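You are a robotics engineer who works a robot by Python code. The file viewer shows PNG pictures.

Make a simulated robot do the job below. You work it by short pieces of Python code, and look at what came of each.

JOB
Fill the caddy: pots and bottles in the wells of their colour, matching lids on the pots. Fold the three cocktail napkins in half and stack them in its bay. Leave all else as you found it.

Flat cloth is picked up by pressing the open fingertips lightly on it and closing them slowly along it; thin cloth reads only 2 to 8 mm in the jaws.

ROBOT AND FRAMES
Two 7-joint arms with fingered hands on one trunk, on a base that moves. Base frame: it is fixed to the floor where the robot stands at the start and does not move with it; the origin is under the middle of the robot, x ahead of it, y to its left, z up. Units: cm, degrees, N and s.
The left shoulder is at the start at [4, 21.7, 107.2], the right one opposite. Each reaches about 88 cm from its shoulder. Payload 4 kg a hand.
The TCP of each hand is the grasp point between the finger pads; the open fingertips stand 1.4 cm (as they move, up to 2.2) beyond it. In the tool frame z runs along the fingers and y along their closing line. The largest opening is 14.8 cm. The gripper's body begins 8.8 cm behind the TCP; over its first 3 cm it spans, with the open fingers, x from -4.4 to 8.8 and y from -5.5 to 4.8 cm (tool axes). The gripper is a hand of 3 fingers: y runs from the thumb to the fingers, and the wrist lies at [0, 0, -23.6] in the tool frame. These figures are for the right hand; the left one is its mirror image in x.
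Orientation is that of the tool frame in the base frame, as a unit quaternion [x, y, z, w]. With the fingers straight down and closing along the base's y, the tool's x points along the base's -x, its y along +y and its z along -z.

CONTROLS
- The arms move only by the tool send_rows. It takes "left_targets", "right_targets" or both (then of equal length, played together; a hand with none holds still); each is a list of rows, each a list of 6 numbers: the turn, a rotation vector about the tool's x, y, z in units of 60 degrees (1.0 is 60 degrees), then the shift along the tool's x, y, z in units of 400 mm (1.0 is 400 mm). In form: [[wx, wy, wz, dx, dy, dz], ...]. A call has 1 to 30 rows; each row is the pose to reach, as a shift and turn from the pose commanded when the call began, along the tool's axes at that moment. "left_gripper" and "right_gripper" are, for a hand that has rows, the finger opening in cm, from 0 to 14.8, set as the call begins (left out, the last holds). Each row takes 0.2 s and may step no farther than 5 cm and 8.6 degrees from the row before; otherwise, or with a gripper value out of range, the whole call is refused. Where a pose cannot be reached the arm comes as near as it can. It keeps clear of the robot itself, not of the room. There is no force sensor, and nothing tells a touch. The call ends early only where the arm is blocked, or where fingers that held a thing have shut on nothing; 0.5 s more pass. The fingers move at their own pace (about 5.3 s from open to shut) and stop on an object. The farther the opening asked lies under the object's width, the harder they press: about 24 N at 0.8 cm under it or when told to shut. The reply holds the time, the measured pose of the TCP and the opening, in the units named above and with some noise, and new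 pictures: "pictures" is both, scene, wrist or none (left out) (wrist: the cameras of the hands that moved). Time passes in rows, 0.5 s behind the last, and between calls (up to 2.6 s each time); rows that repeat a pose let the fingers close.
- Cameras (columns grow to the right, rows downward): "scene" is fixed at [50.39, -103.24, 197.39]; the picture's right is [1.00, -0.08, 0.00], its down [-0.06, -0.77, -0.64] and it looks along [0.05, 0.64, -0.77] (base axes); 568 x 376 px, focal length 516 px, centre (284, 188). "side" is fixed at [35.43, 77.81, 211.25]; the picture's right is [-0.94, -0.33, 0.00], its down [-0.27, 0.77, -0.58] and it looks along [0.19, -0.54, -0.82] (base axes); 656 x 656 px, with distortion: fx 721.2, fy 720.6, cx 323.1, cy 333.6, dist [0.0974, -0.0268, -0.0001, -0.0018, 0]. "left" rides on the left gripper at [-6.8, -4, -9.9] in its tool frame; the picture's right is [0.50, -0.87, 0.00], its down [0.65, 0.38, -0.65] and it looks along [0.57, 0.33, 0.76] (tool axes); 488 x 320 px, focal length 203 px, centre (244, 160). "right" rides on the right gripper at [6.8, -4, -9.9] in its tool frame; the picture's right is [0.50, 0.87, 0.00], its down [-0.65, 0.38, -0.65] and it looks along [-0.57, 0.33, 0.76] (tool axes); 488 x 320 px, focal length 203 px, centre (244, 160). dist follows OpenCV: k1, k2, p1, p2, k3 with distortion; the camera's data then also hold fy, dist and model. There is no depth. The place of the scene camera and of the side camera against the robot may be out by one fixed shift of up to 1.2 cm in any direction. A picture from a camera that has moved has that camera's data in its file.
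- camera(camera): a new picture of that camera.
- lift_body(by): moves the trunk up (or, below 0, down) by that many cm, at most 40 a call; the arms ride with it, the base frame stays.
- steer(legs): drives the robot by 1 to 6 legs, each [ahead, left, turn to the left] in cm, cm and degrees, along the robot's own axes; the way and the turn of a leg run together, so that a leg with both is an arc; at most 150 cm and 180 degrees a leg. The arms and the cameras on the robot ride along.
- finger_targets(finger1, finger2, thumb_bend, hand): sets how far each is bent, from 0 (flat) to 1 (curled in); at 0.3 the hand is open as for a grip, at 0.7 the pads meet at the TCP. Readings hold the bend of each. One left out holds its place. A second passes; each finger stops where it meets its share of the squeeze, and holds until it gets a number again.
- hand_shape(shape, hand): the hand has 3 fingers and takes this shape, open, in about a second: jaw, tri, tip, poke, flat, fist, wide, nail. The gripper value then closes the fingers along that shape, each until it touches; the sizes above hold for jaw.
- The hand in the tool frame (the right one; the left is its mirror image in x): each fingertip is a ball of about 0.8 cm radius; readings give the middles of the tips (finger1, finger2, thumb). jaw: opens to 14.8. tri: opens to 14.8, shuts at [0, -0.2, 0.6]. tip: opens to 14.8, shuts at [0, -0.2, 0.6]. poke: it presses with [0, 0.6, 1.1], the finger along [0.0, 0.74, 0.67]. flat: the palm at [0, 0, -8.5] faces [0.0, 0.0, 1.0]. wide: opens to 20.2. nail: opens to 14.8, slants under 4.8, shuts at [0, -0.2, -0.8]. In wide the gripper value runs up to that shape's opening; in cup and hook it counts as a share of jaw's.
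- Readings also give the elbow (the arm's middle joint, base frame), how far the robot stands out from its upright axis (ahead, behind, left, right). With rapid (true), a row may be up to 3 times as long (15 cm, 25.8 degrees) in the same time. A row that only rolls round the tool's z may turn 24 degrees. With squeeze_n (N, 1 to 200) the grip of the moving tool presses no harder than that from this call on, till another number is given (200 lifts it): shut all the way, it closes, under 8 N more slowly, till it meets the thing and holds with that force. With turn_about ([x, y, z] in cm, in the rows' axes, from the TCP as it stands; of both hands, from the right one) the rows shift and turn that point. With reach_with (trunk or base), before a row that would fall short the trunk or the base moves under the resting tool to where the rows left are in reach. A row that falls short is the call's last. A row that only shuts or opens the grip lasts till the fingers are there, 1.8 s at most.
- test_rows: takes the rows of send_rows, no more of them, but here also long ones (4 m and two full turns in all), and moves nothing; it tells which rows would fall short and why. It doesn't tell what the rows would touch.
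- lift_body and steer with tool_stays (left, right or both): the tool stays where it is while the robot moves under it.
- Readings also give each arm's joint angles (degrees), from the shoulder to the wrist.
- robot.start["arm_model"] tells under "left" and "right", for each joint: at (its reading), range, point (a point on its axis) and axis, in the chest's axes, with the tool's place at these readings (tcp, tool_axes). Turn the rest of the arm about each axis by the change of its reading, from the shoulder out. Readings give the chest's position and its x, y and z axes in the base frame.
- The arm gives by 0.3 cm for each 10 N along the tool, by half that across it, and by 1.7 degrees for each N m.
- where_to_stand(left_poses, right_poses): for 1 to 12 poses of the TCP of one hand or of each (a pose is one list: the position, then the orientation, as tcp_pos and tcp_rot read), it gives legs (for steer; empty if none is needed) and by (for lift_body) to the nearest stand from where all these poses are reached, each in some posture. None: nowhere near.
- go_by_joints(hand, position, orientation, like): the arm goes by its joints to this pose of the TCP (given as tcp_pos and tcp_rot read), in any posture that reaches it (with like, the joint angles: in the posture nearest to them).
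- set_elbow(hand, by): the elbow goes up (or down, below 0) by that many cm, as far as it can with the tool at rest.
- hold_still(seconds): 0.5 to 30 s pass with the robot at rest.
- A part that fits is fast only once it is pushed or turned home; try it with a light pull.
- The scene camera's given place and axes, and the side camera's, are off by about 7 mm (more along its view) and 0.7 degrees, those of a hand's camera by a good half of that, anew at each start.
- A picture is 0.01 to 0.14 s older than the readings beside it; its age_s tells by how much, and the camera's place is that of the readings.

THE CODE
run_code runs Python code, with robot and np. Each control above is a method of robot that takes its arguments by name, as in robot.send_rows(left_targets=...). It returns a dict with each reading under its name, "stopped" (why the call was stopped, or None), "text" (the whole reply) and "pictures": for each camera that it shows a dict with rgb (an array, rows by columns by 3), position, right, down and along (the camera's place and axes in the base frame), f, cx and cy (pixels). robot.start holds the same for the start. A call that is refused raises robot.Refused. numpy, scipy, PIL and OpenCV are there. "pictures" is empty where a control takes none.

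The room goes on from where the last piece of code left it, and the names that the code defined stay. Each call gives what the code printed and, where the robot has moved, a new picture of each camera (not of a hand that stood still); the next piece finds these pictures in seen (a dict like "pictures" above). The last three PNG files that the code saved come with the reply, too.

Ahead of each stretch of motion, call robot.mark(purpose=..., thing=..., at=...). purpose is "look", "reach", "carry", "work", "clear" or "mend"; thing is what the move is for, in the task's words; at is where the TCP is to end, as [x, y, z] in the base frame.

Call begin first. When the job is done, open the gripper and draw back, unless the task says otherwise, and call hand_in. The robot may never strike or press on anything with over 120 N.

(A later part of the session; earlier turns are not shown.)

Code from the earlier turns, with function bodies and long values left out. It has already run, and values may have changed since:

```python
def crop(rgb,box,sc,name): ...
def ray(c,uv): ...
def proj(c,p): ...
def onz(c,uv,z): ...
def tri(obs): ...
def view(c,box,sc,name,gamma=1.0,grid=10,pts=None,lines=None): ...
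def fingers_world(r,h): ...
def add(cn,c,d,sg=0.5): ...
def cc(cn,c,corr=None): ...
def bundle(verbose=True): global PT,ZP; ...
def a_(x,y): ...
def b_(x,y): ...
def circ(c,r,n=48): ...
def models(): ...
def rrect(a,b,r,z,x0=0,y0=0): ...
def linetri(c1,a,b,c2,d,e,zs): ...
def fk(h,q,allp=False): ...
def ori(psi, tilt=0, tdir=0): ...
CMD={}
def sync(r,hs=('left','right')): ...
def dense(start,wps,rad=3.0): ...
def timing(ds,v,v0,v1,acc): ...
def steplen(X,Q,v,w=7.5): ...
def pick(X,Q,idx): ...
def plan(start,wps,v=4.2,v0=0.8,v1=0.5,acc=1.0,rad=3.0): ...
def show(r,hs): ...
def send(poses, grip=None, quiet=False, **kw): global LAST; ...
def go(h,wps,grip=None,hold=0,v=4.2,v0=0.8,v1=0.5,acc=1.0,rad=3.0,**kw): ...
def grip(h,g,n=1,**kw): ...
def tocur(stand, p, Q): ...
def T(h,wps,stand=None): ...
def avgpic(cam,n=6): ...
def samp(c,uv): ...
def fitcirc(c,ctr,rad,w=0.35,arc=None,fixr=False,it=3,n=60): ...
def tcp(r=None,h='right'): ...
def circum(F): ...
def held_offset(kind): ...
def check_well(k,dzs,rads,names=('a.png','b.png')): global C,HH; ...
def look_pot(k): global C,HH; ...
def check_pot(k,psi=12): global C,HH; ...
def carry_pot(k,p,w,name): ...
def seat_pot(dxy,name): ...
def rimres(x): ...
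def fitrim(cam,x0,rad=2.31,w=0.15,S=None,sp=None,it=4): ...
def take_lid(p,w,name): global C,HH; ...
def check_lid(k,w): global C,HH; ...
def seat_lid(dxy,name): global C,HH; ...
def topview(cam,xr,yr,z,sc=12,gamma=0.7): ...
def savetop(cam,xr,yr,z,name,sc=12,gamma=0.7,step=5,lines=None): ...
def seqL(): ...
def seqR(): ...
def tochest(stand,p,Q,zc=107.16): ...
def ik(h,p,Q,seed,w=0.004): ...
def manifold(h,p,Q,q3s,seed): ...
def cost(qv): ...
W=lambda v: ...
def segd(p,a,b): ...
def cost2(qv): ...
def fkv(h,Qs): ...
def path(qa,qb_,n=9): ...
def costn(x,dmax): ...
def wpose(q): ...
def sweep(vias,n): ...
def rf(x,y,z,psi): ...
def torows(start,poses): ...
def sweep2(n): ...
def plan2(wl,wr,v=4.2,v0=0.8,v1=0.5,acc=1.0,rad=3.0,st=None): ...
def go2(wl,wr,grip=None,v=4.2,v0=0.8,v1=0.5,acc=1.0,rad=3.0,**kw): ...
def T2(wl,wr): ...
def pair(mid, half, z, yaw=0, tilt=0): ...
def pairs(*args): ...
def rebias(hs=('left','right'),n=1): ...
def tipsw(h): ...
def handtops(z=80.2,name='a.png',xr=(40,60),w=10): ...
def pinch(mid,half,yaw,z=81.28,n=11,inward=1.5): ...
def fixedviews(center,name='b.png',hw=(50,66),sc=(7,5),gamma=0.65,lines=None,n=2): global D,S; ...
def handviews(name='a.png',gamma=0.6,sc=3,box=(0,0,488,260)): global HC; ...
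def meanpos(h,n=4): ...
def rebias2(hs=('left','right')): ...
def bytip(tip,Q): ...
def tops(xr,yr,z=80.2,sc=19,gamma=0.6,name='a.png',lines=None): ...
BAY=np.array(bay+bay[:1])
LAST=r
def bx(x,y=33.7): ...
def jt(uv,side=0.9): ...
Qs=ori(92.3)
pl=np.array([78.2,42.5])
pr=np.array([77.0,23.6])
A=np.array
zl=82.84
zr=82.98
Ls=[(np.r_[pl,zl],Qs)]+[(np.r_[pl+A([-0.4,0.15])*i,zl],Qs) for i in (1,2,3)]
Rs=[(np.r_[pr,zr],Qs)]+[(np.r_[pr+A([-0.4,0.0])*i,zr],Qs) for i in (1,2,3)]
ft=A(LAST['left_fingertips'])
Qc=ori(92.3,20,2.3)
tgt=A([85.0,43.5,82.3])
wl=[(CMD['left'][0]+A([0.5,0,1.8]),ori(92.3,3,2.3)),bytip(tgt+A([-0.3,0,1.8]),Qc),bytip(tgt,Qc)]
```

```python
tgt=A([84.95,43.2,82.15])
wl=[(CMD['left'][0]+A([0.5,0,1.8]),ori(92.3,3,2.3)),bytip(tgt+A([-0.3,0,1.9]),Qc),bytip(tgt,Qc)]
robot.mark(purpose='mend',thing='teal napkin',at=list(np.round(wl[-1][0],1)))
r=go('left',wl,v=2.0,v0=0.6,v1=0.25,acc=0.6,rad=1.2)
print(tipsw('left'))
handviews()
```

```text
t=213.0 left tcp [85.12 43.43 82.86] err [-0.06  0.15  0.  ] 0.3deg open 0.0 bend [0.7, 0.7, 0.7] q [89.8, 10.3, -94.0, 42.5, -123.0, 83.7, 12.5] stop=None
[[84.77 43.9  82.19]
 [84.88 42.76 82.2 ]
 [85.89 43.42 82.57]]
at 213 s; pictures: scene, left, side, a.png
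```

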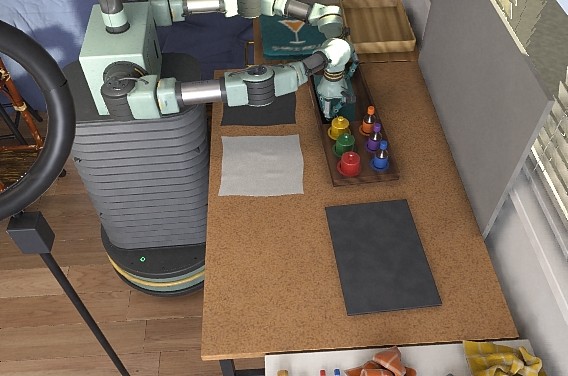

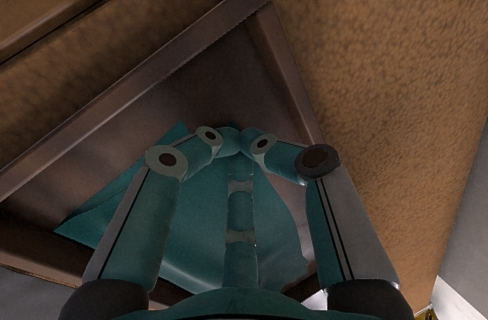

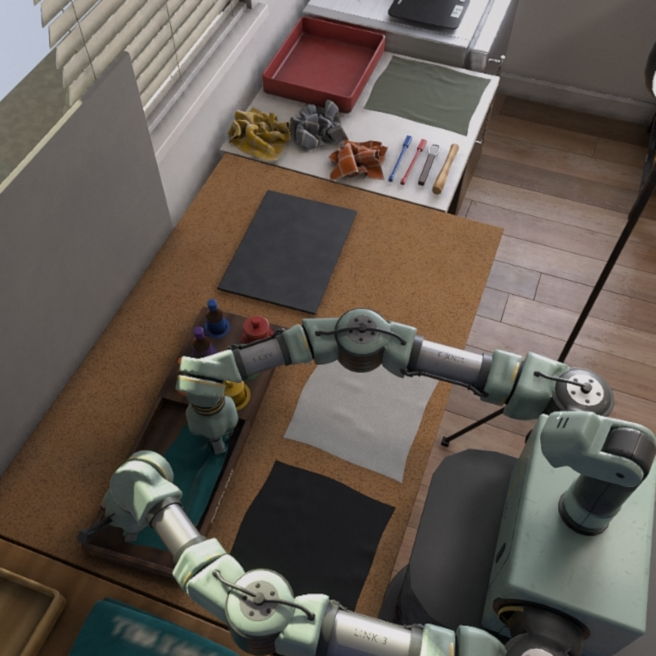

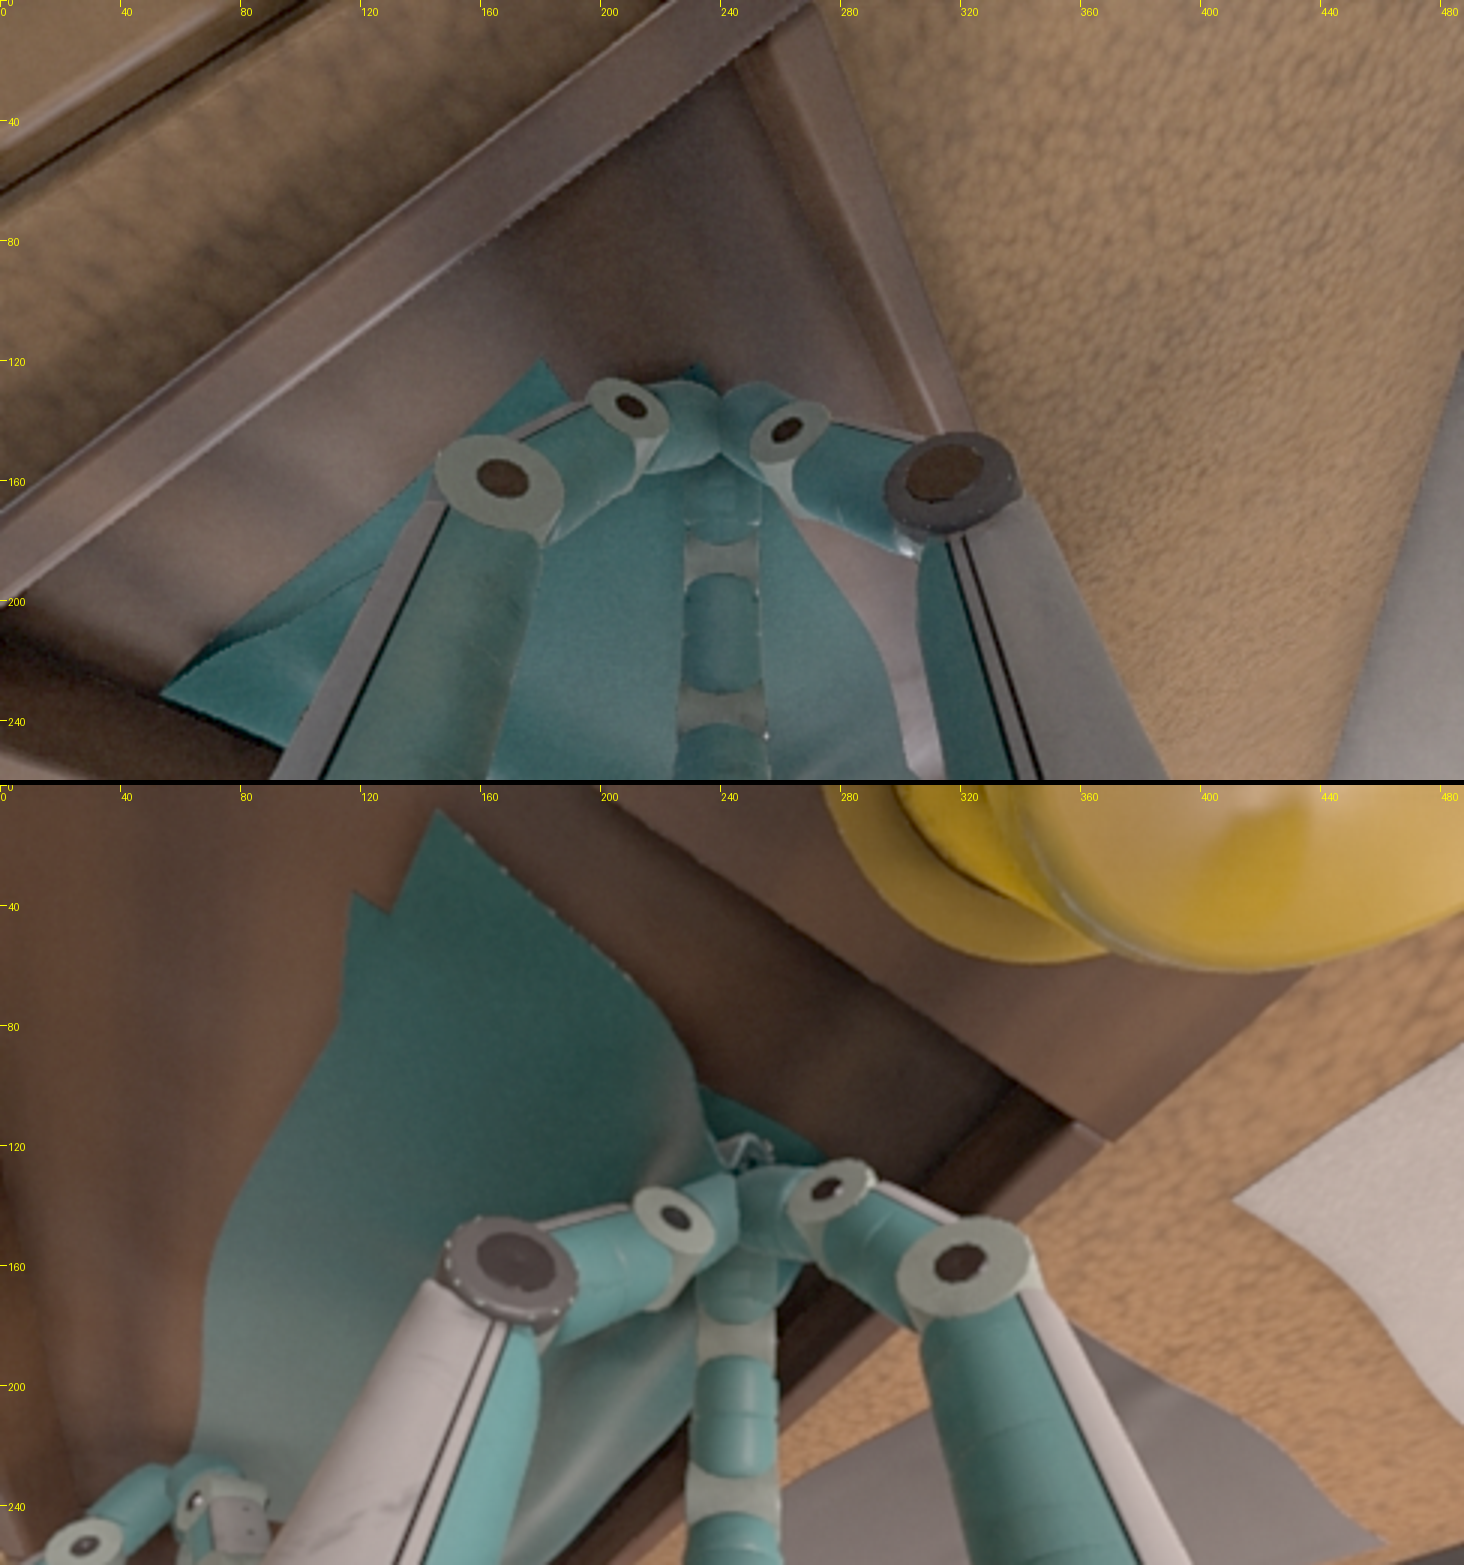

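```python
p0=CMD['left'][0]+A([0,0,-0.13])
robot.mark(purpose='work',thing='teal napkin',at=list(np.round(p0+A([-0.9,1.5,0]),1)))
r=send({'left':[(p0,Qc)]+[(p0+A([-0.225,0.375,0])*i,Qc) for i in (1,2,3,4)]})
print(tipsw('left'))
fixedviews((81,33.5,83),lines=[BAY]); handviews(); tops((69,92),(16,51),z=81.45,sc=22,lines=[BAY],name='c.png')
```

```text
t=214.6 left tcp [84.21 44.9  82.82] err [-0.07  0.12  0.09] 0.3deg open 0.0 bend [0.71, 0.71, 0.7] q [90.1, 14.4, -94.4, 49.2, -123.8, 83.9, 15.2] stop=None
[[83.98 45.31 82.06]
 [83.95 44.3  82.21]
 [84.78 44.93 82.41]]
at 215 s; pictures: scene, left, side, b.png, a.png, c.png
```

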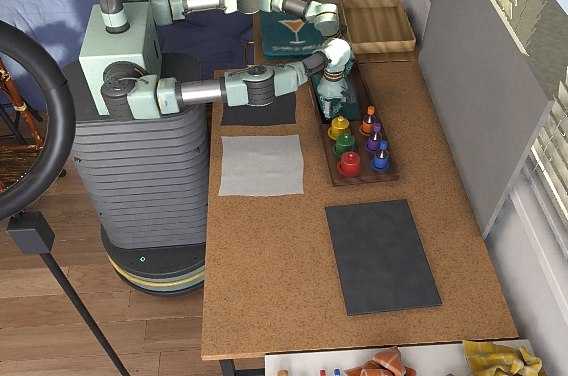

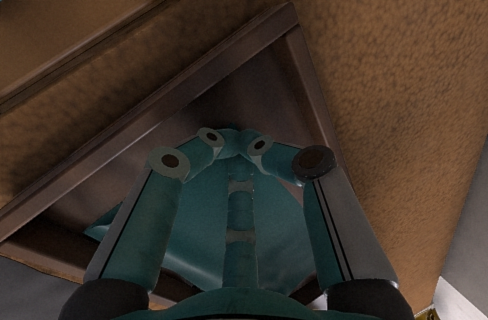

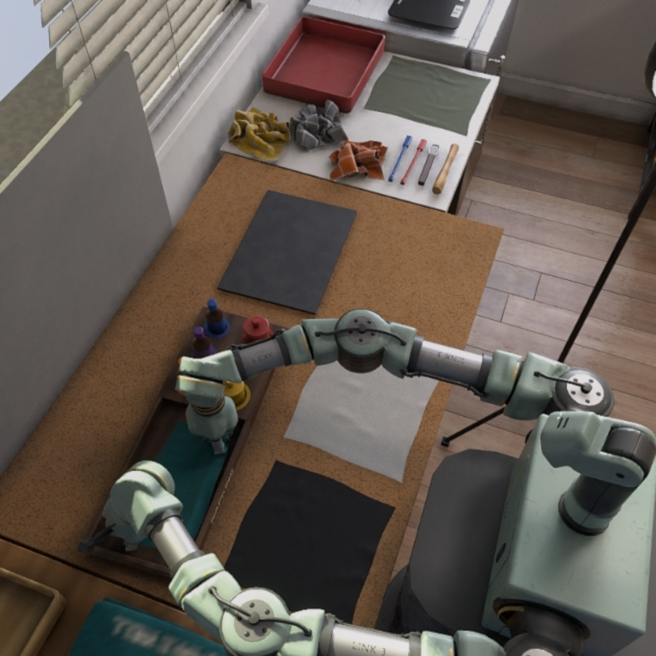

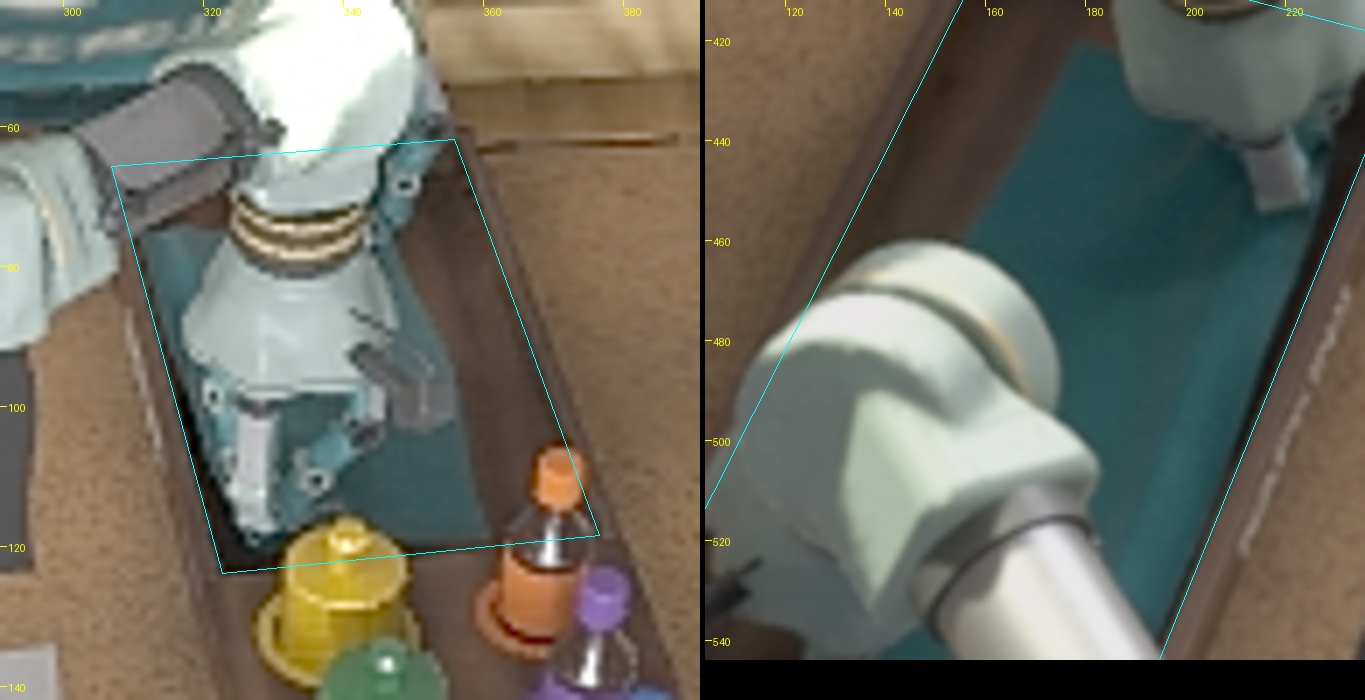

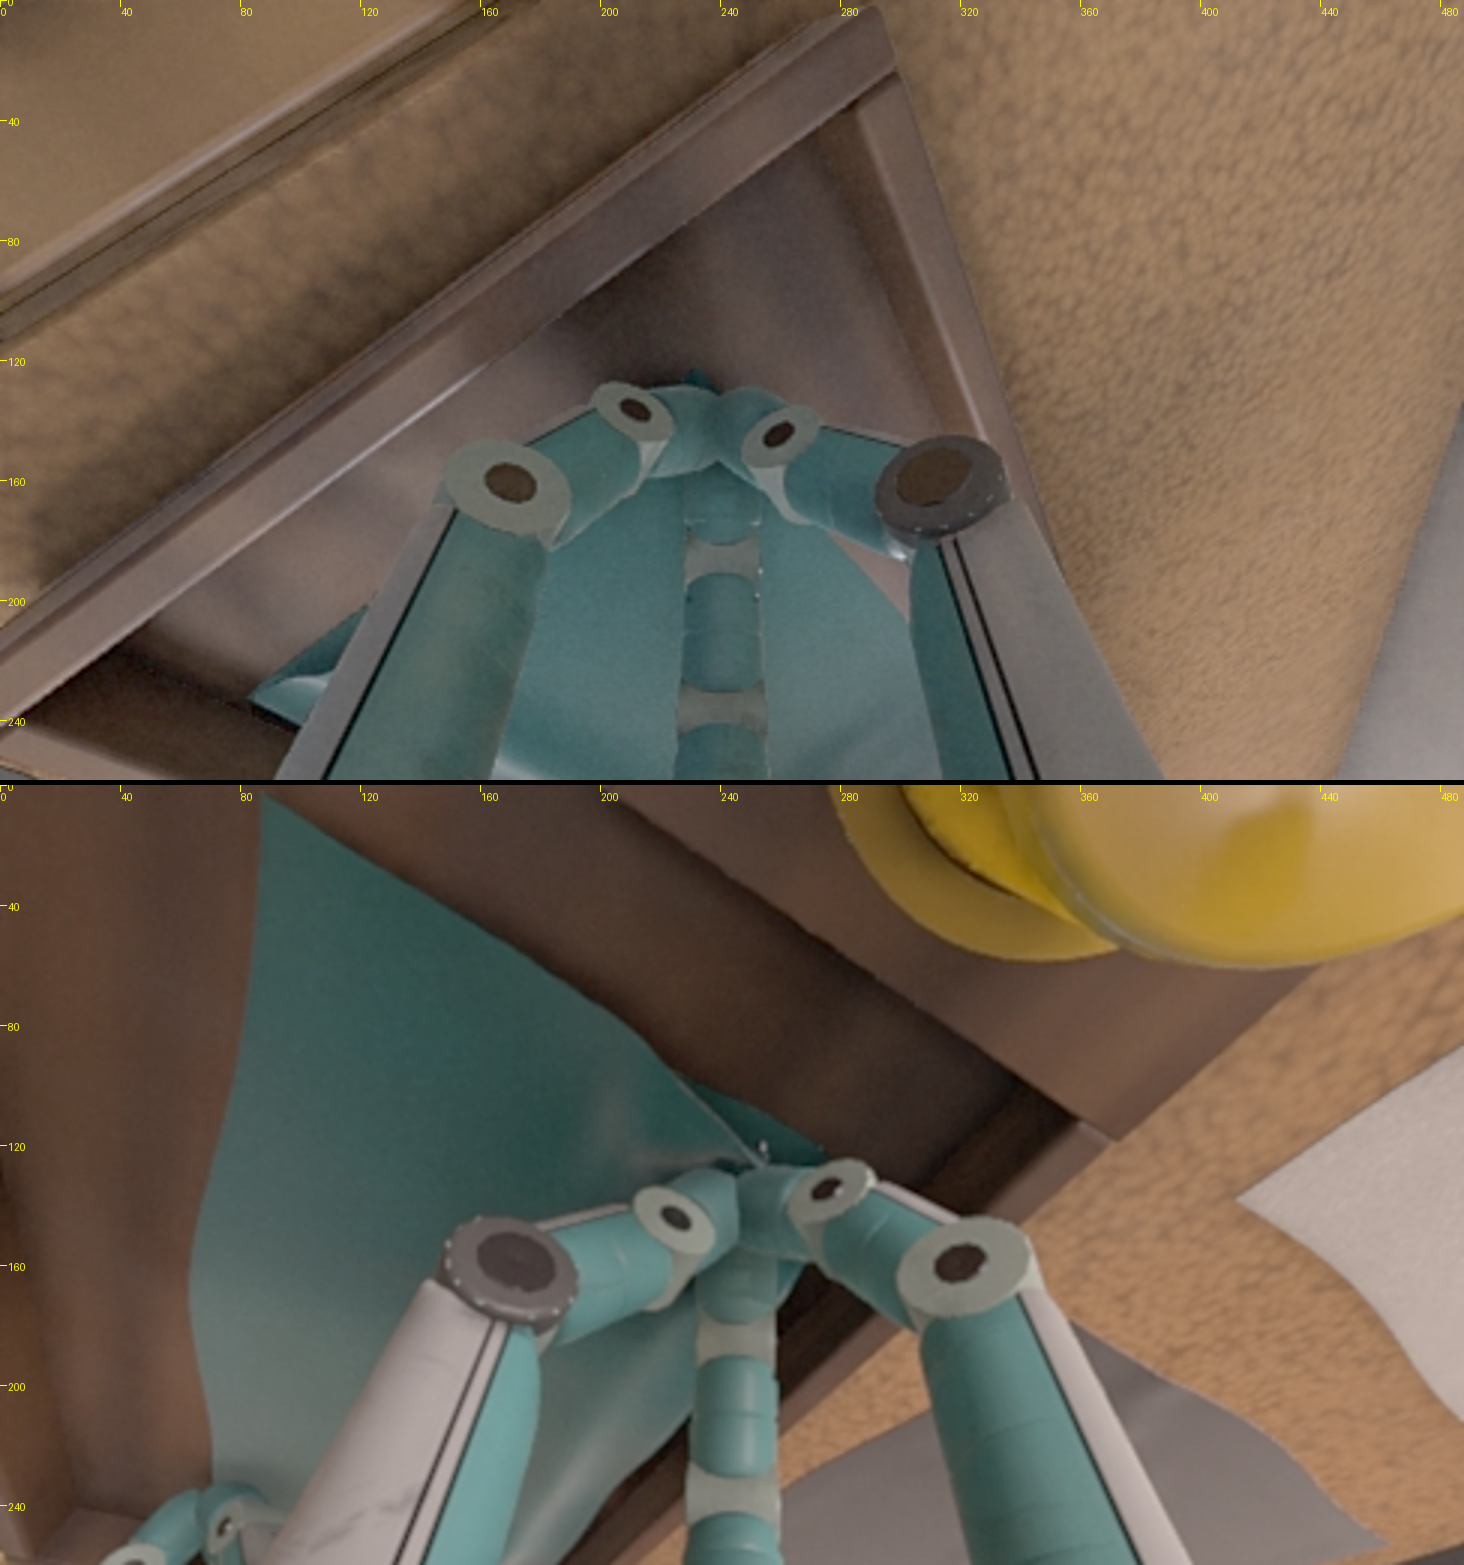

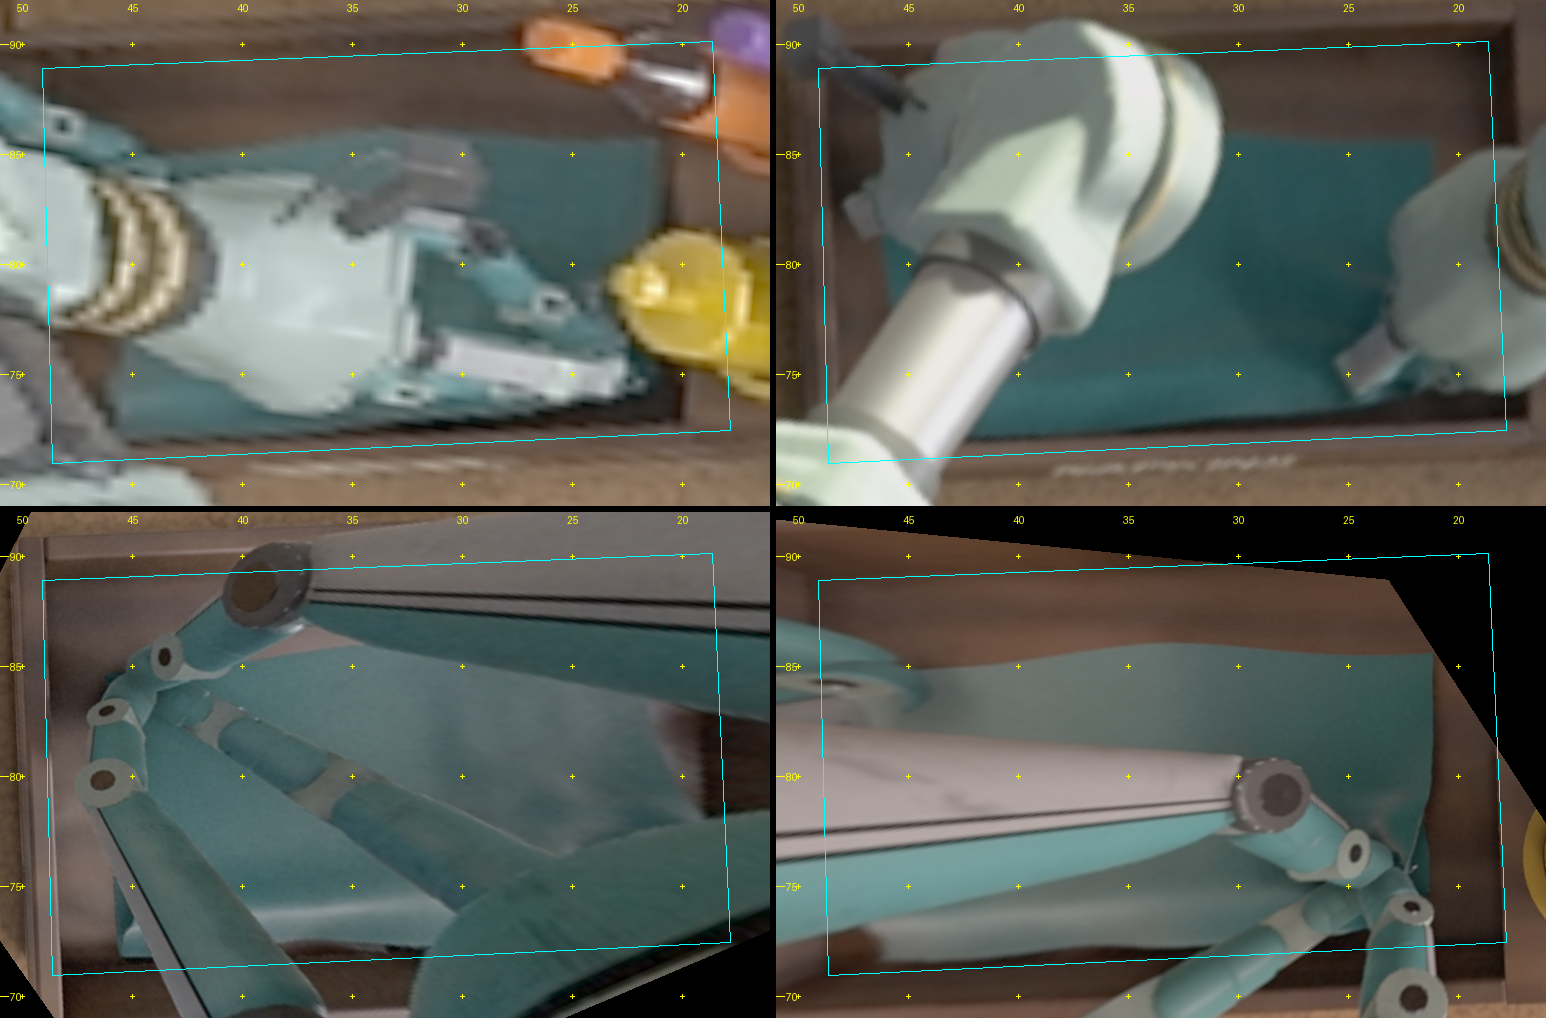

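```python
p1=CMD['left'][0]+A([-0.55,0.3,0.03]); pR=CMD['right'][0].copy()
robot.mark(purpose='work',thing='teal napkin',at=list(np.round(p1,1)))
r=send({'left':[((CMD['left'][0]+p1)/2,Qc),(p1,Qc)]})
a,b=pair((71,32),11.8,94.5,0,10)
wl=[(p1+A([0,0,3.5]),Qc),a]; wr=[(pR+A([0,0.3,5.5]),Qs),b]
robot.mark(purpose='clear',thing='teal napkin',at=[71,32,94.5])
r=go2(wl,wr,v=3.0,v0=0.5,v1=1.0,rad=2)
fixedviews((81,33.5,83),lines=[BAY]); handviews(); tops((69,92),(16,51),z=81.45,sc=22,lines=[BAY],name='c.png')
```

```text
t=215.4 left tcp [83.71 45.18 82.82] err [-0.02  0.1   0.06] 0.2deg open 0.0 bend [0.71, 0.71, 0.7] q [90.2, 15.8, -94.6, 51.9, -124.2, 84.0, 16.6] stop=None
t=218.3 left tcp [70.89 43.91 94.52] err [-0.11  0.11  0.02] 0.2deg open 0.0 bend [0.7, 0.7, 0.7] q [107.5, 25.6, -99.3, 81.3, -114.4, 102.5, -7.1] stop=None
t=218.3 right tcp [70.94 20.13 94.56] err [-0.06 -0.07  0.06] 0.2deg open 0.03 bend [0.7, 0.7, 0.71] q [107.0, 20.7, -98.5, 79.1, -114.7, 103.0, -4.4] stop=None
at 218 s; pictures: scene, right, left, side, b.png, a.png, c.png
```

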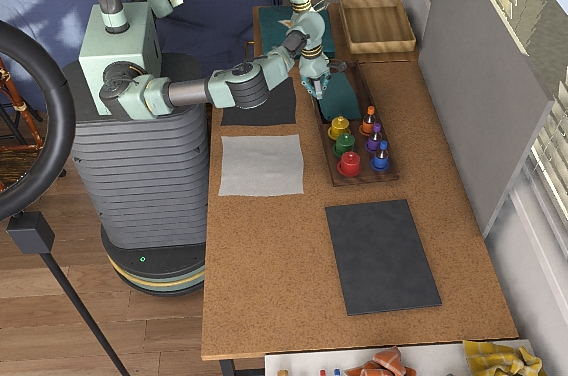

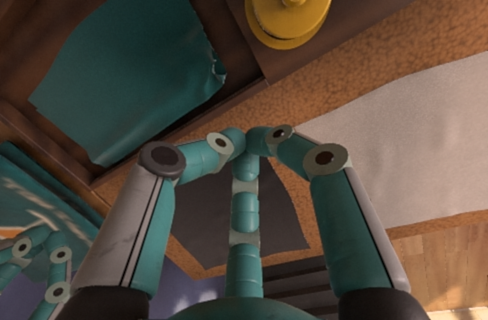

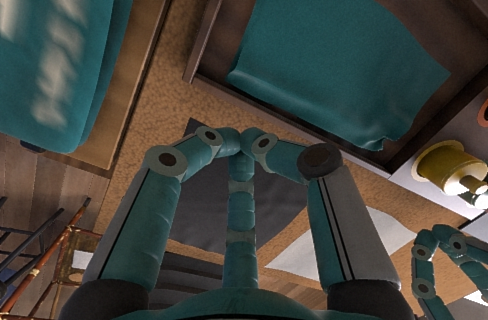

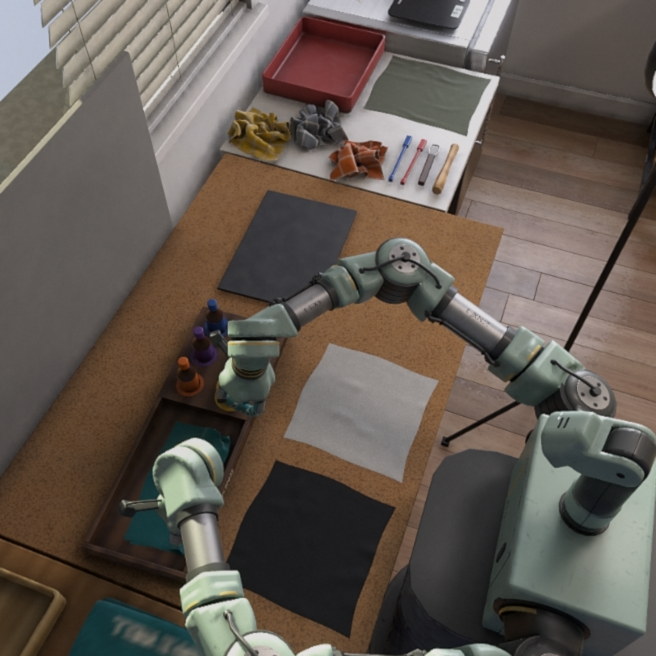

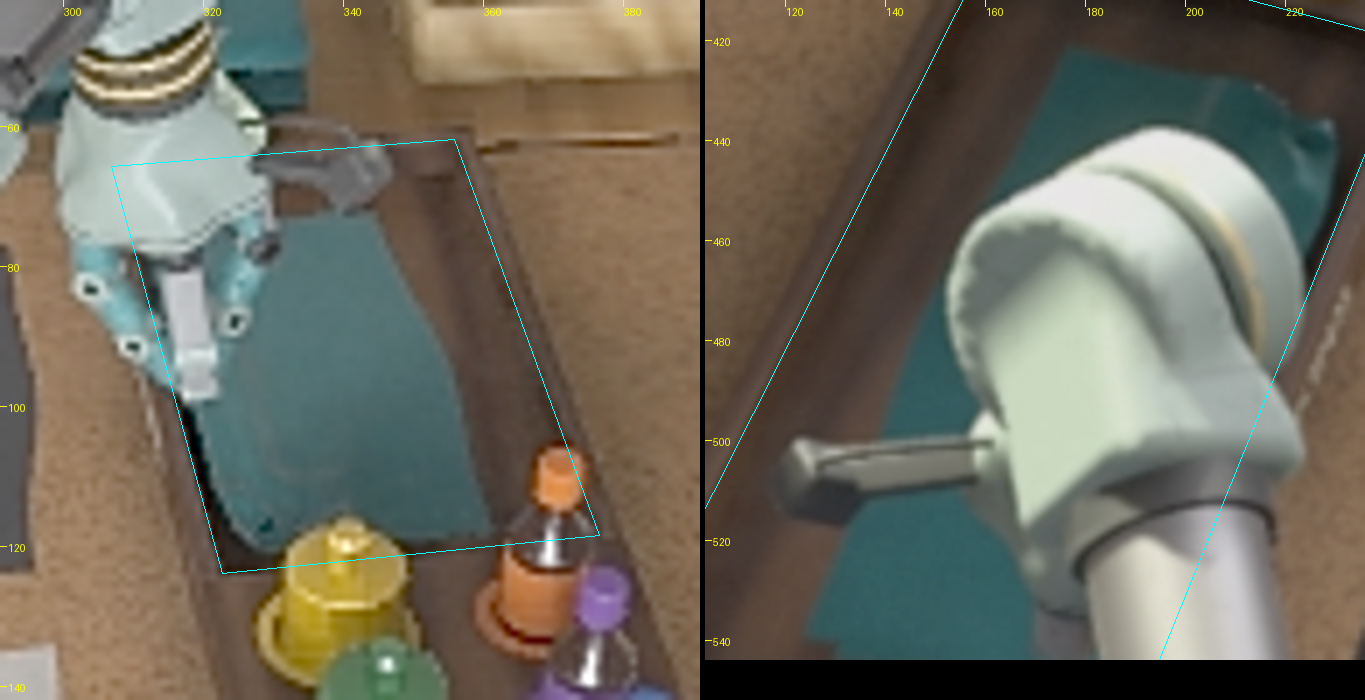

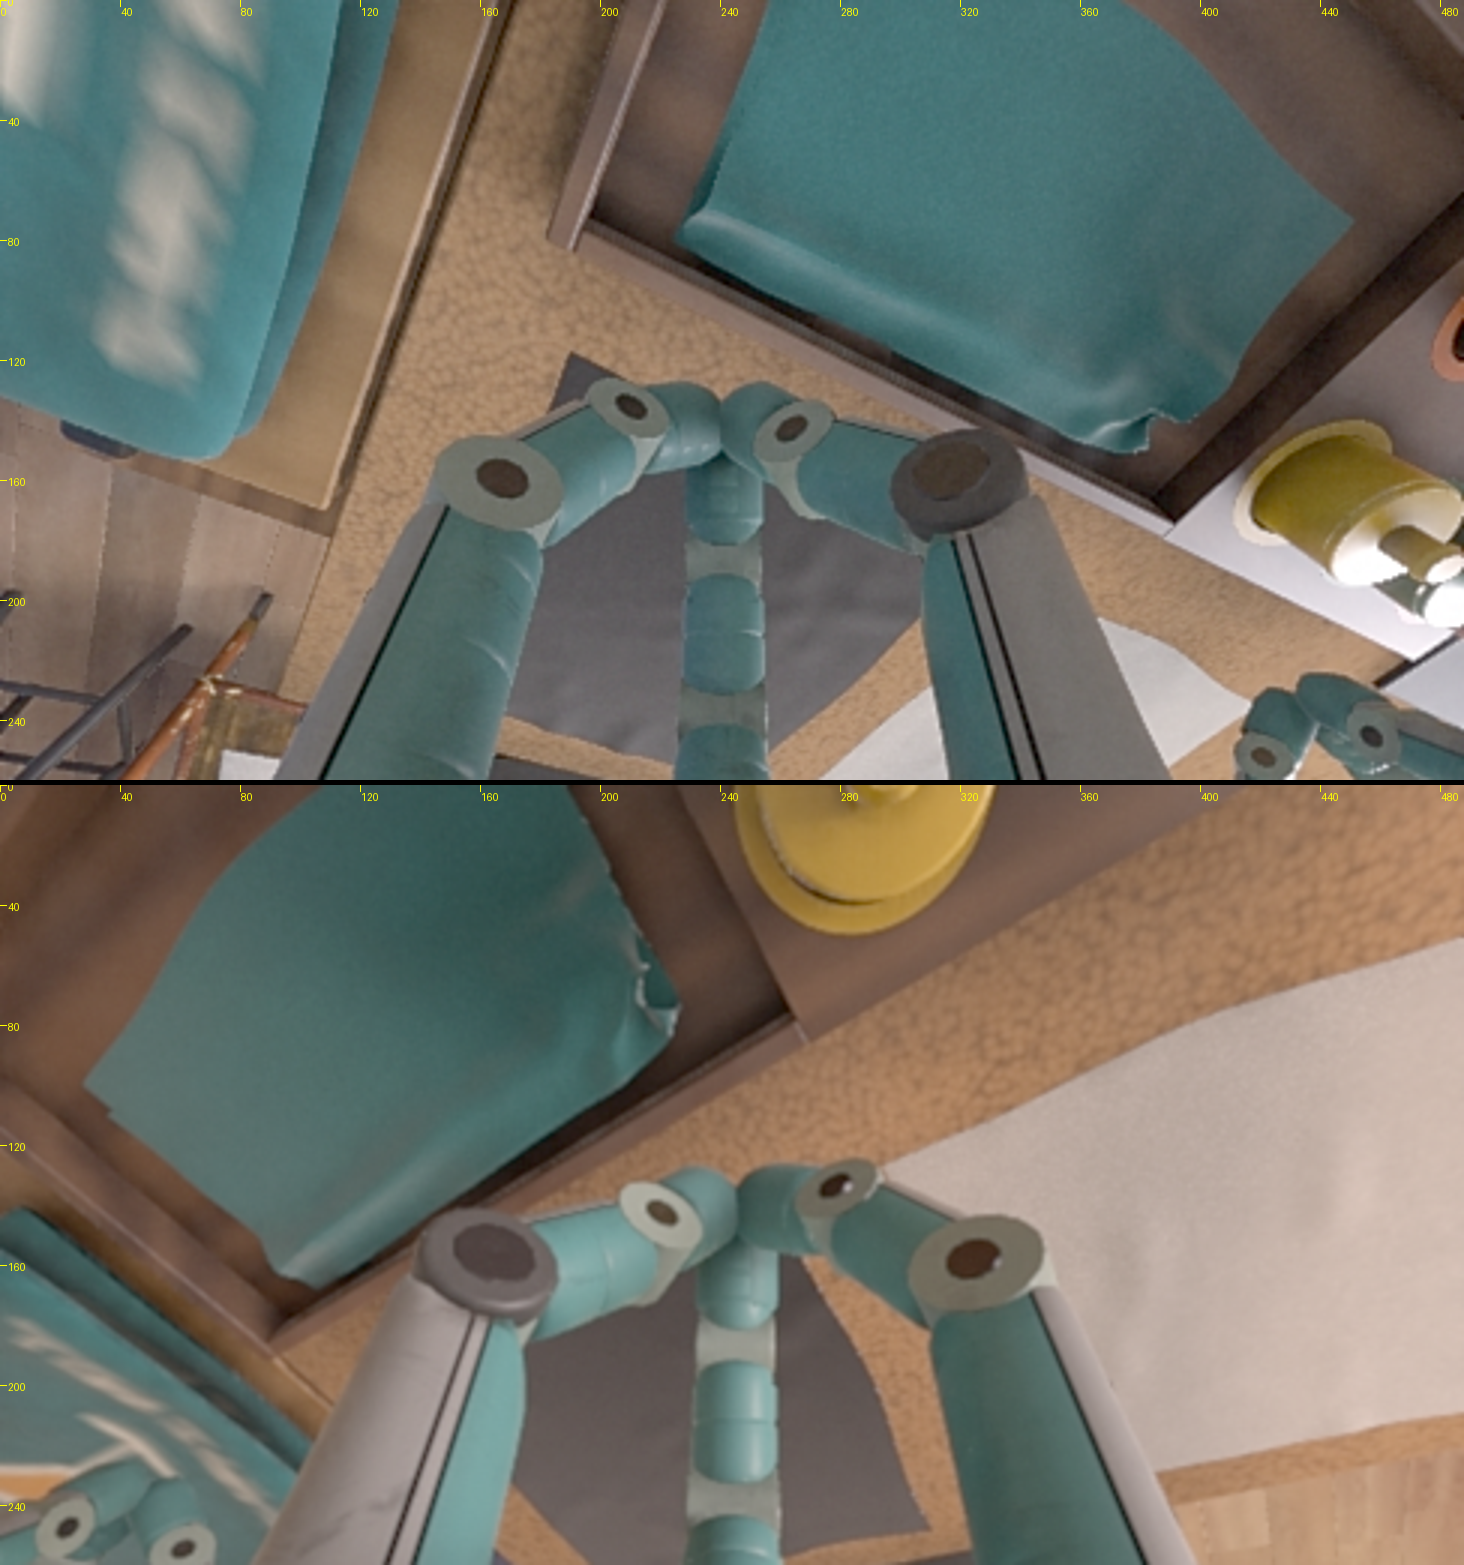

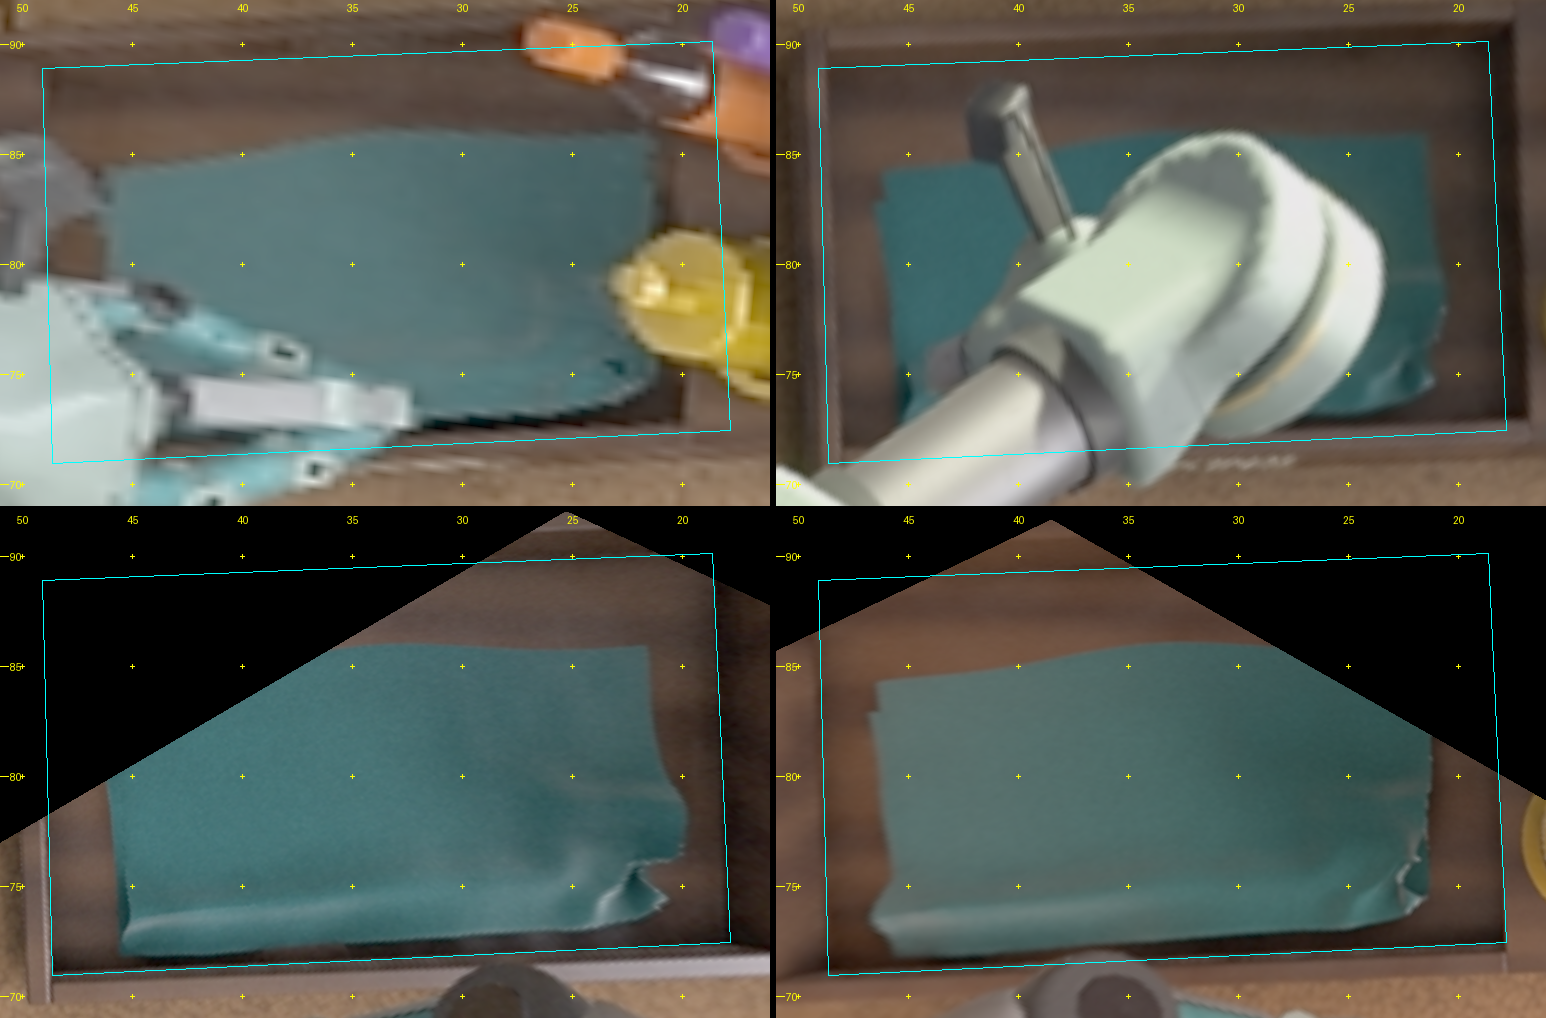

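```python
W=A([PT[k] for k in ('wNL','wFL','wFR','wNR','wNL')])
tops((35,68),(-11,22),z=80.1,sc=22,lines=[W],name='a.png',gamma=1.0)
midW=(52.15,5.2); yawW=-2.6
wl,wr=pairs(((60,17),12.2,93,-1.5,3),(midW,12.35,88.5,yawW,0),(midW,12.35,84.0,yawW,0))
print(T2(wl,wr))
```

```text
every row is in reach
left fingertips at the last pose, as now bent (base frame): [[52.6, 18.4, 83.4], [52.0, 17.2, 83.4], [53.3, 17.2, 83.5]]
right fingertips at the last pose, as now bent (base frame): [[51.5, -8.0, 83.5], [50.9, -6.8, 83.4], [52.2, -6.8, 83.5]]
at 218 s; pictures: scene, side, a.png
```

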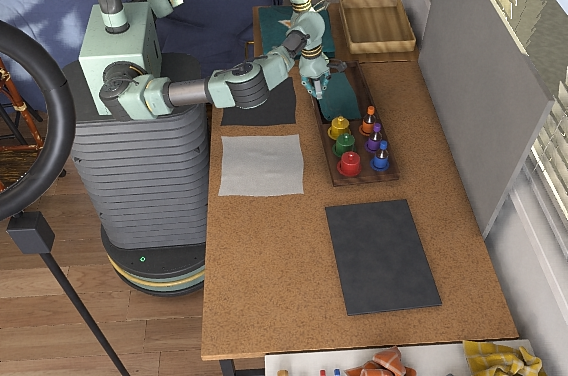

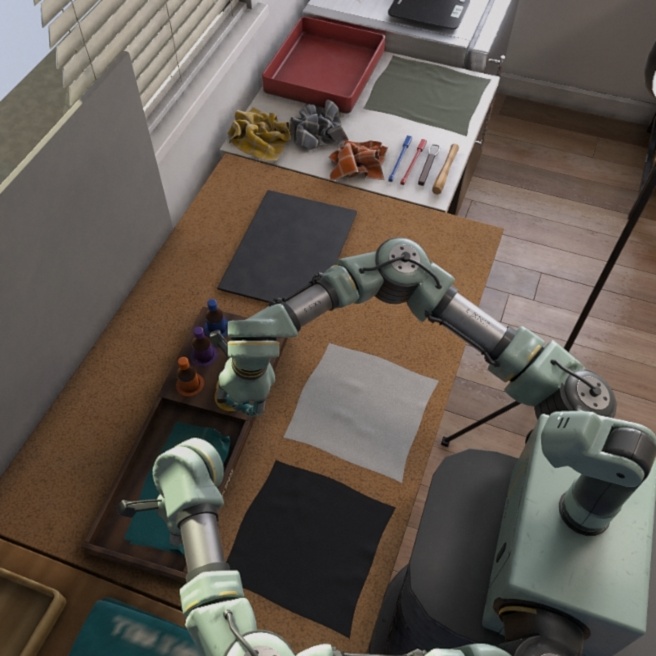

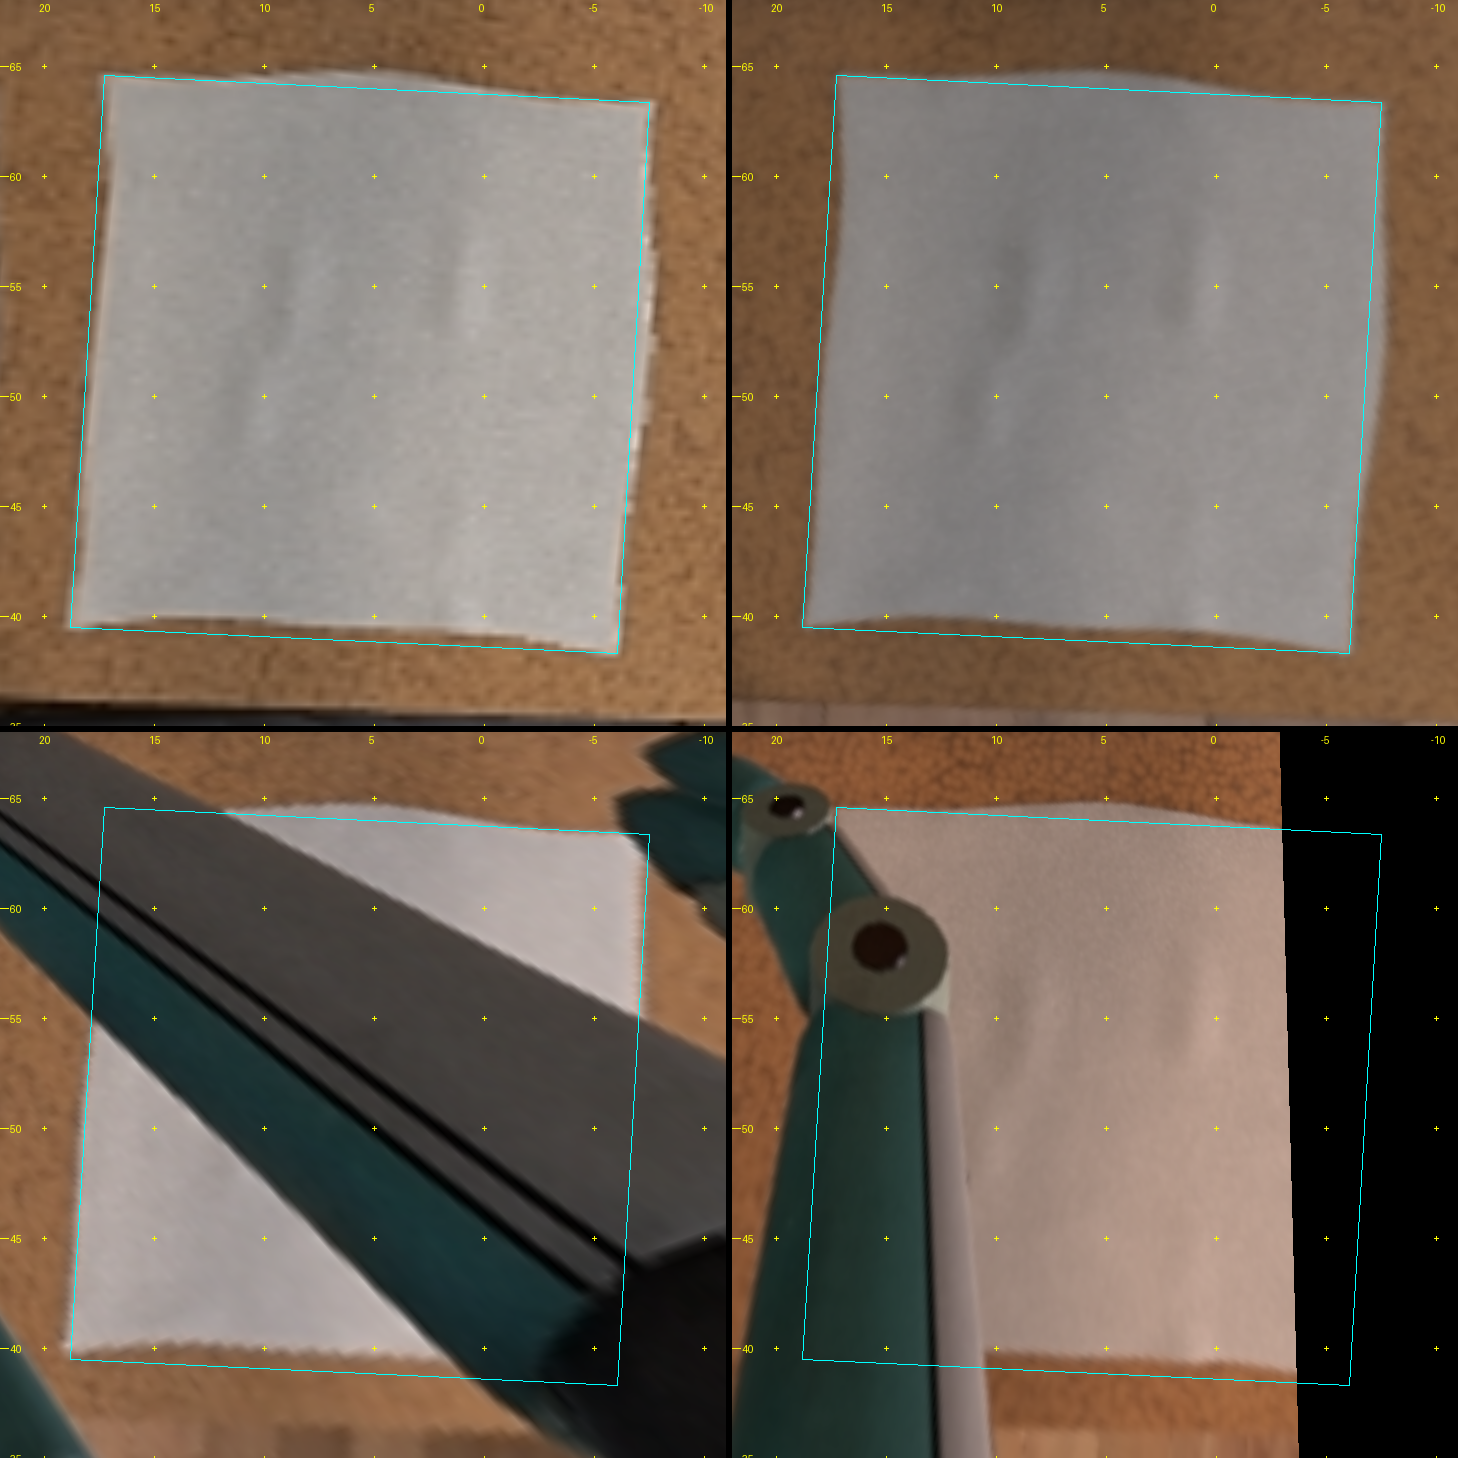

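```python
midW=(52.45,4.9); yawW=-2.6
wl,wr=pairs(((59,15),12.2,92.5,-1.8,2),(midW,12.3,87.5,yawW,0),(midW,12.3,82.6,yawW,0))
robot.mark(purpose='reach',thing='white napkin',at=[52.45,4.9,81.5])
r=go2(wl,wr,grip=5.4,v=4.2,v0=1.0,v1=0.4,rad=4)
print(tipsw('left'),tipsw('right'))
fixedviews((52,5,82),hw=(60,80),sc=(6,4)); handviews(box=(0,0,488,320)); tops((35,68),(-11,22),z=80.05,sc=22,lines=[W],name='c.png',gamma=1.0)
```

```text
t=222.5 left tcp [53.06 17.29 82.55] err [ 0.05  0.1  -0.05] 0.4deg open 5.4 bend [0.55, 0.55, 0.55] q [93.2, -5.2, -95.5, 88.2, -118.1, 101.2, 29.2] stop=None
t=222.5 right tcp [51.92 -7.4  82.67] err [ 0.03 -0.01  0.07] 0.1deg open 5.4 bend [0.55, 0.55, 0.56] q [101.3, 70.0, -105.5, 116.8, -120.4, 101.1, -12.1] stop=None
[[53.13 20.96 81.98]
 [49.87 15.54 81.93]
 [56.01 15.31 81.96]] [[ 51.75 -10.95  82.05]
 [ 48.88  -5.54  82.08]
 [ 55.05  -5.82  82.06]]
at 222 s; pictures: scene, right, left, side, b.png, a.png, c.png
```

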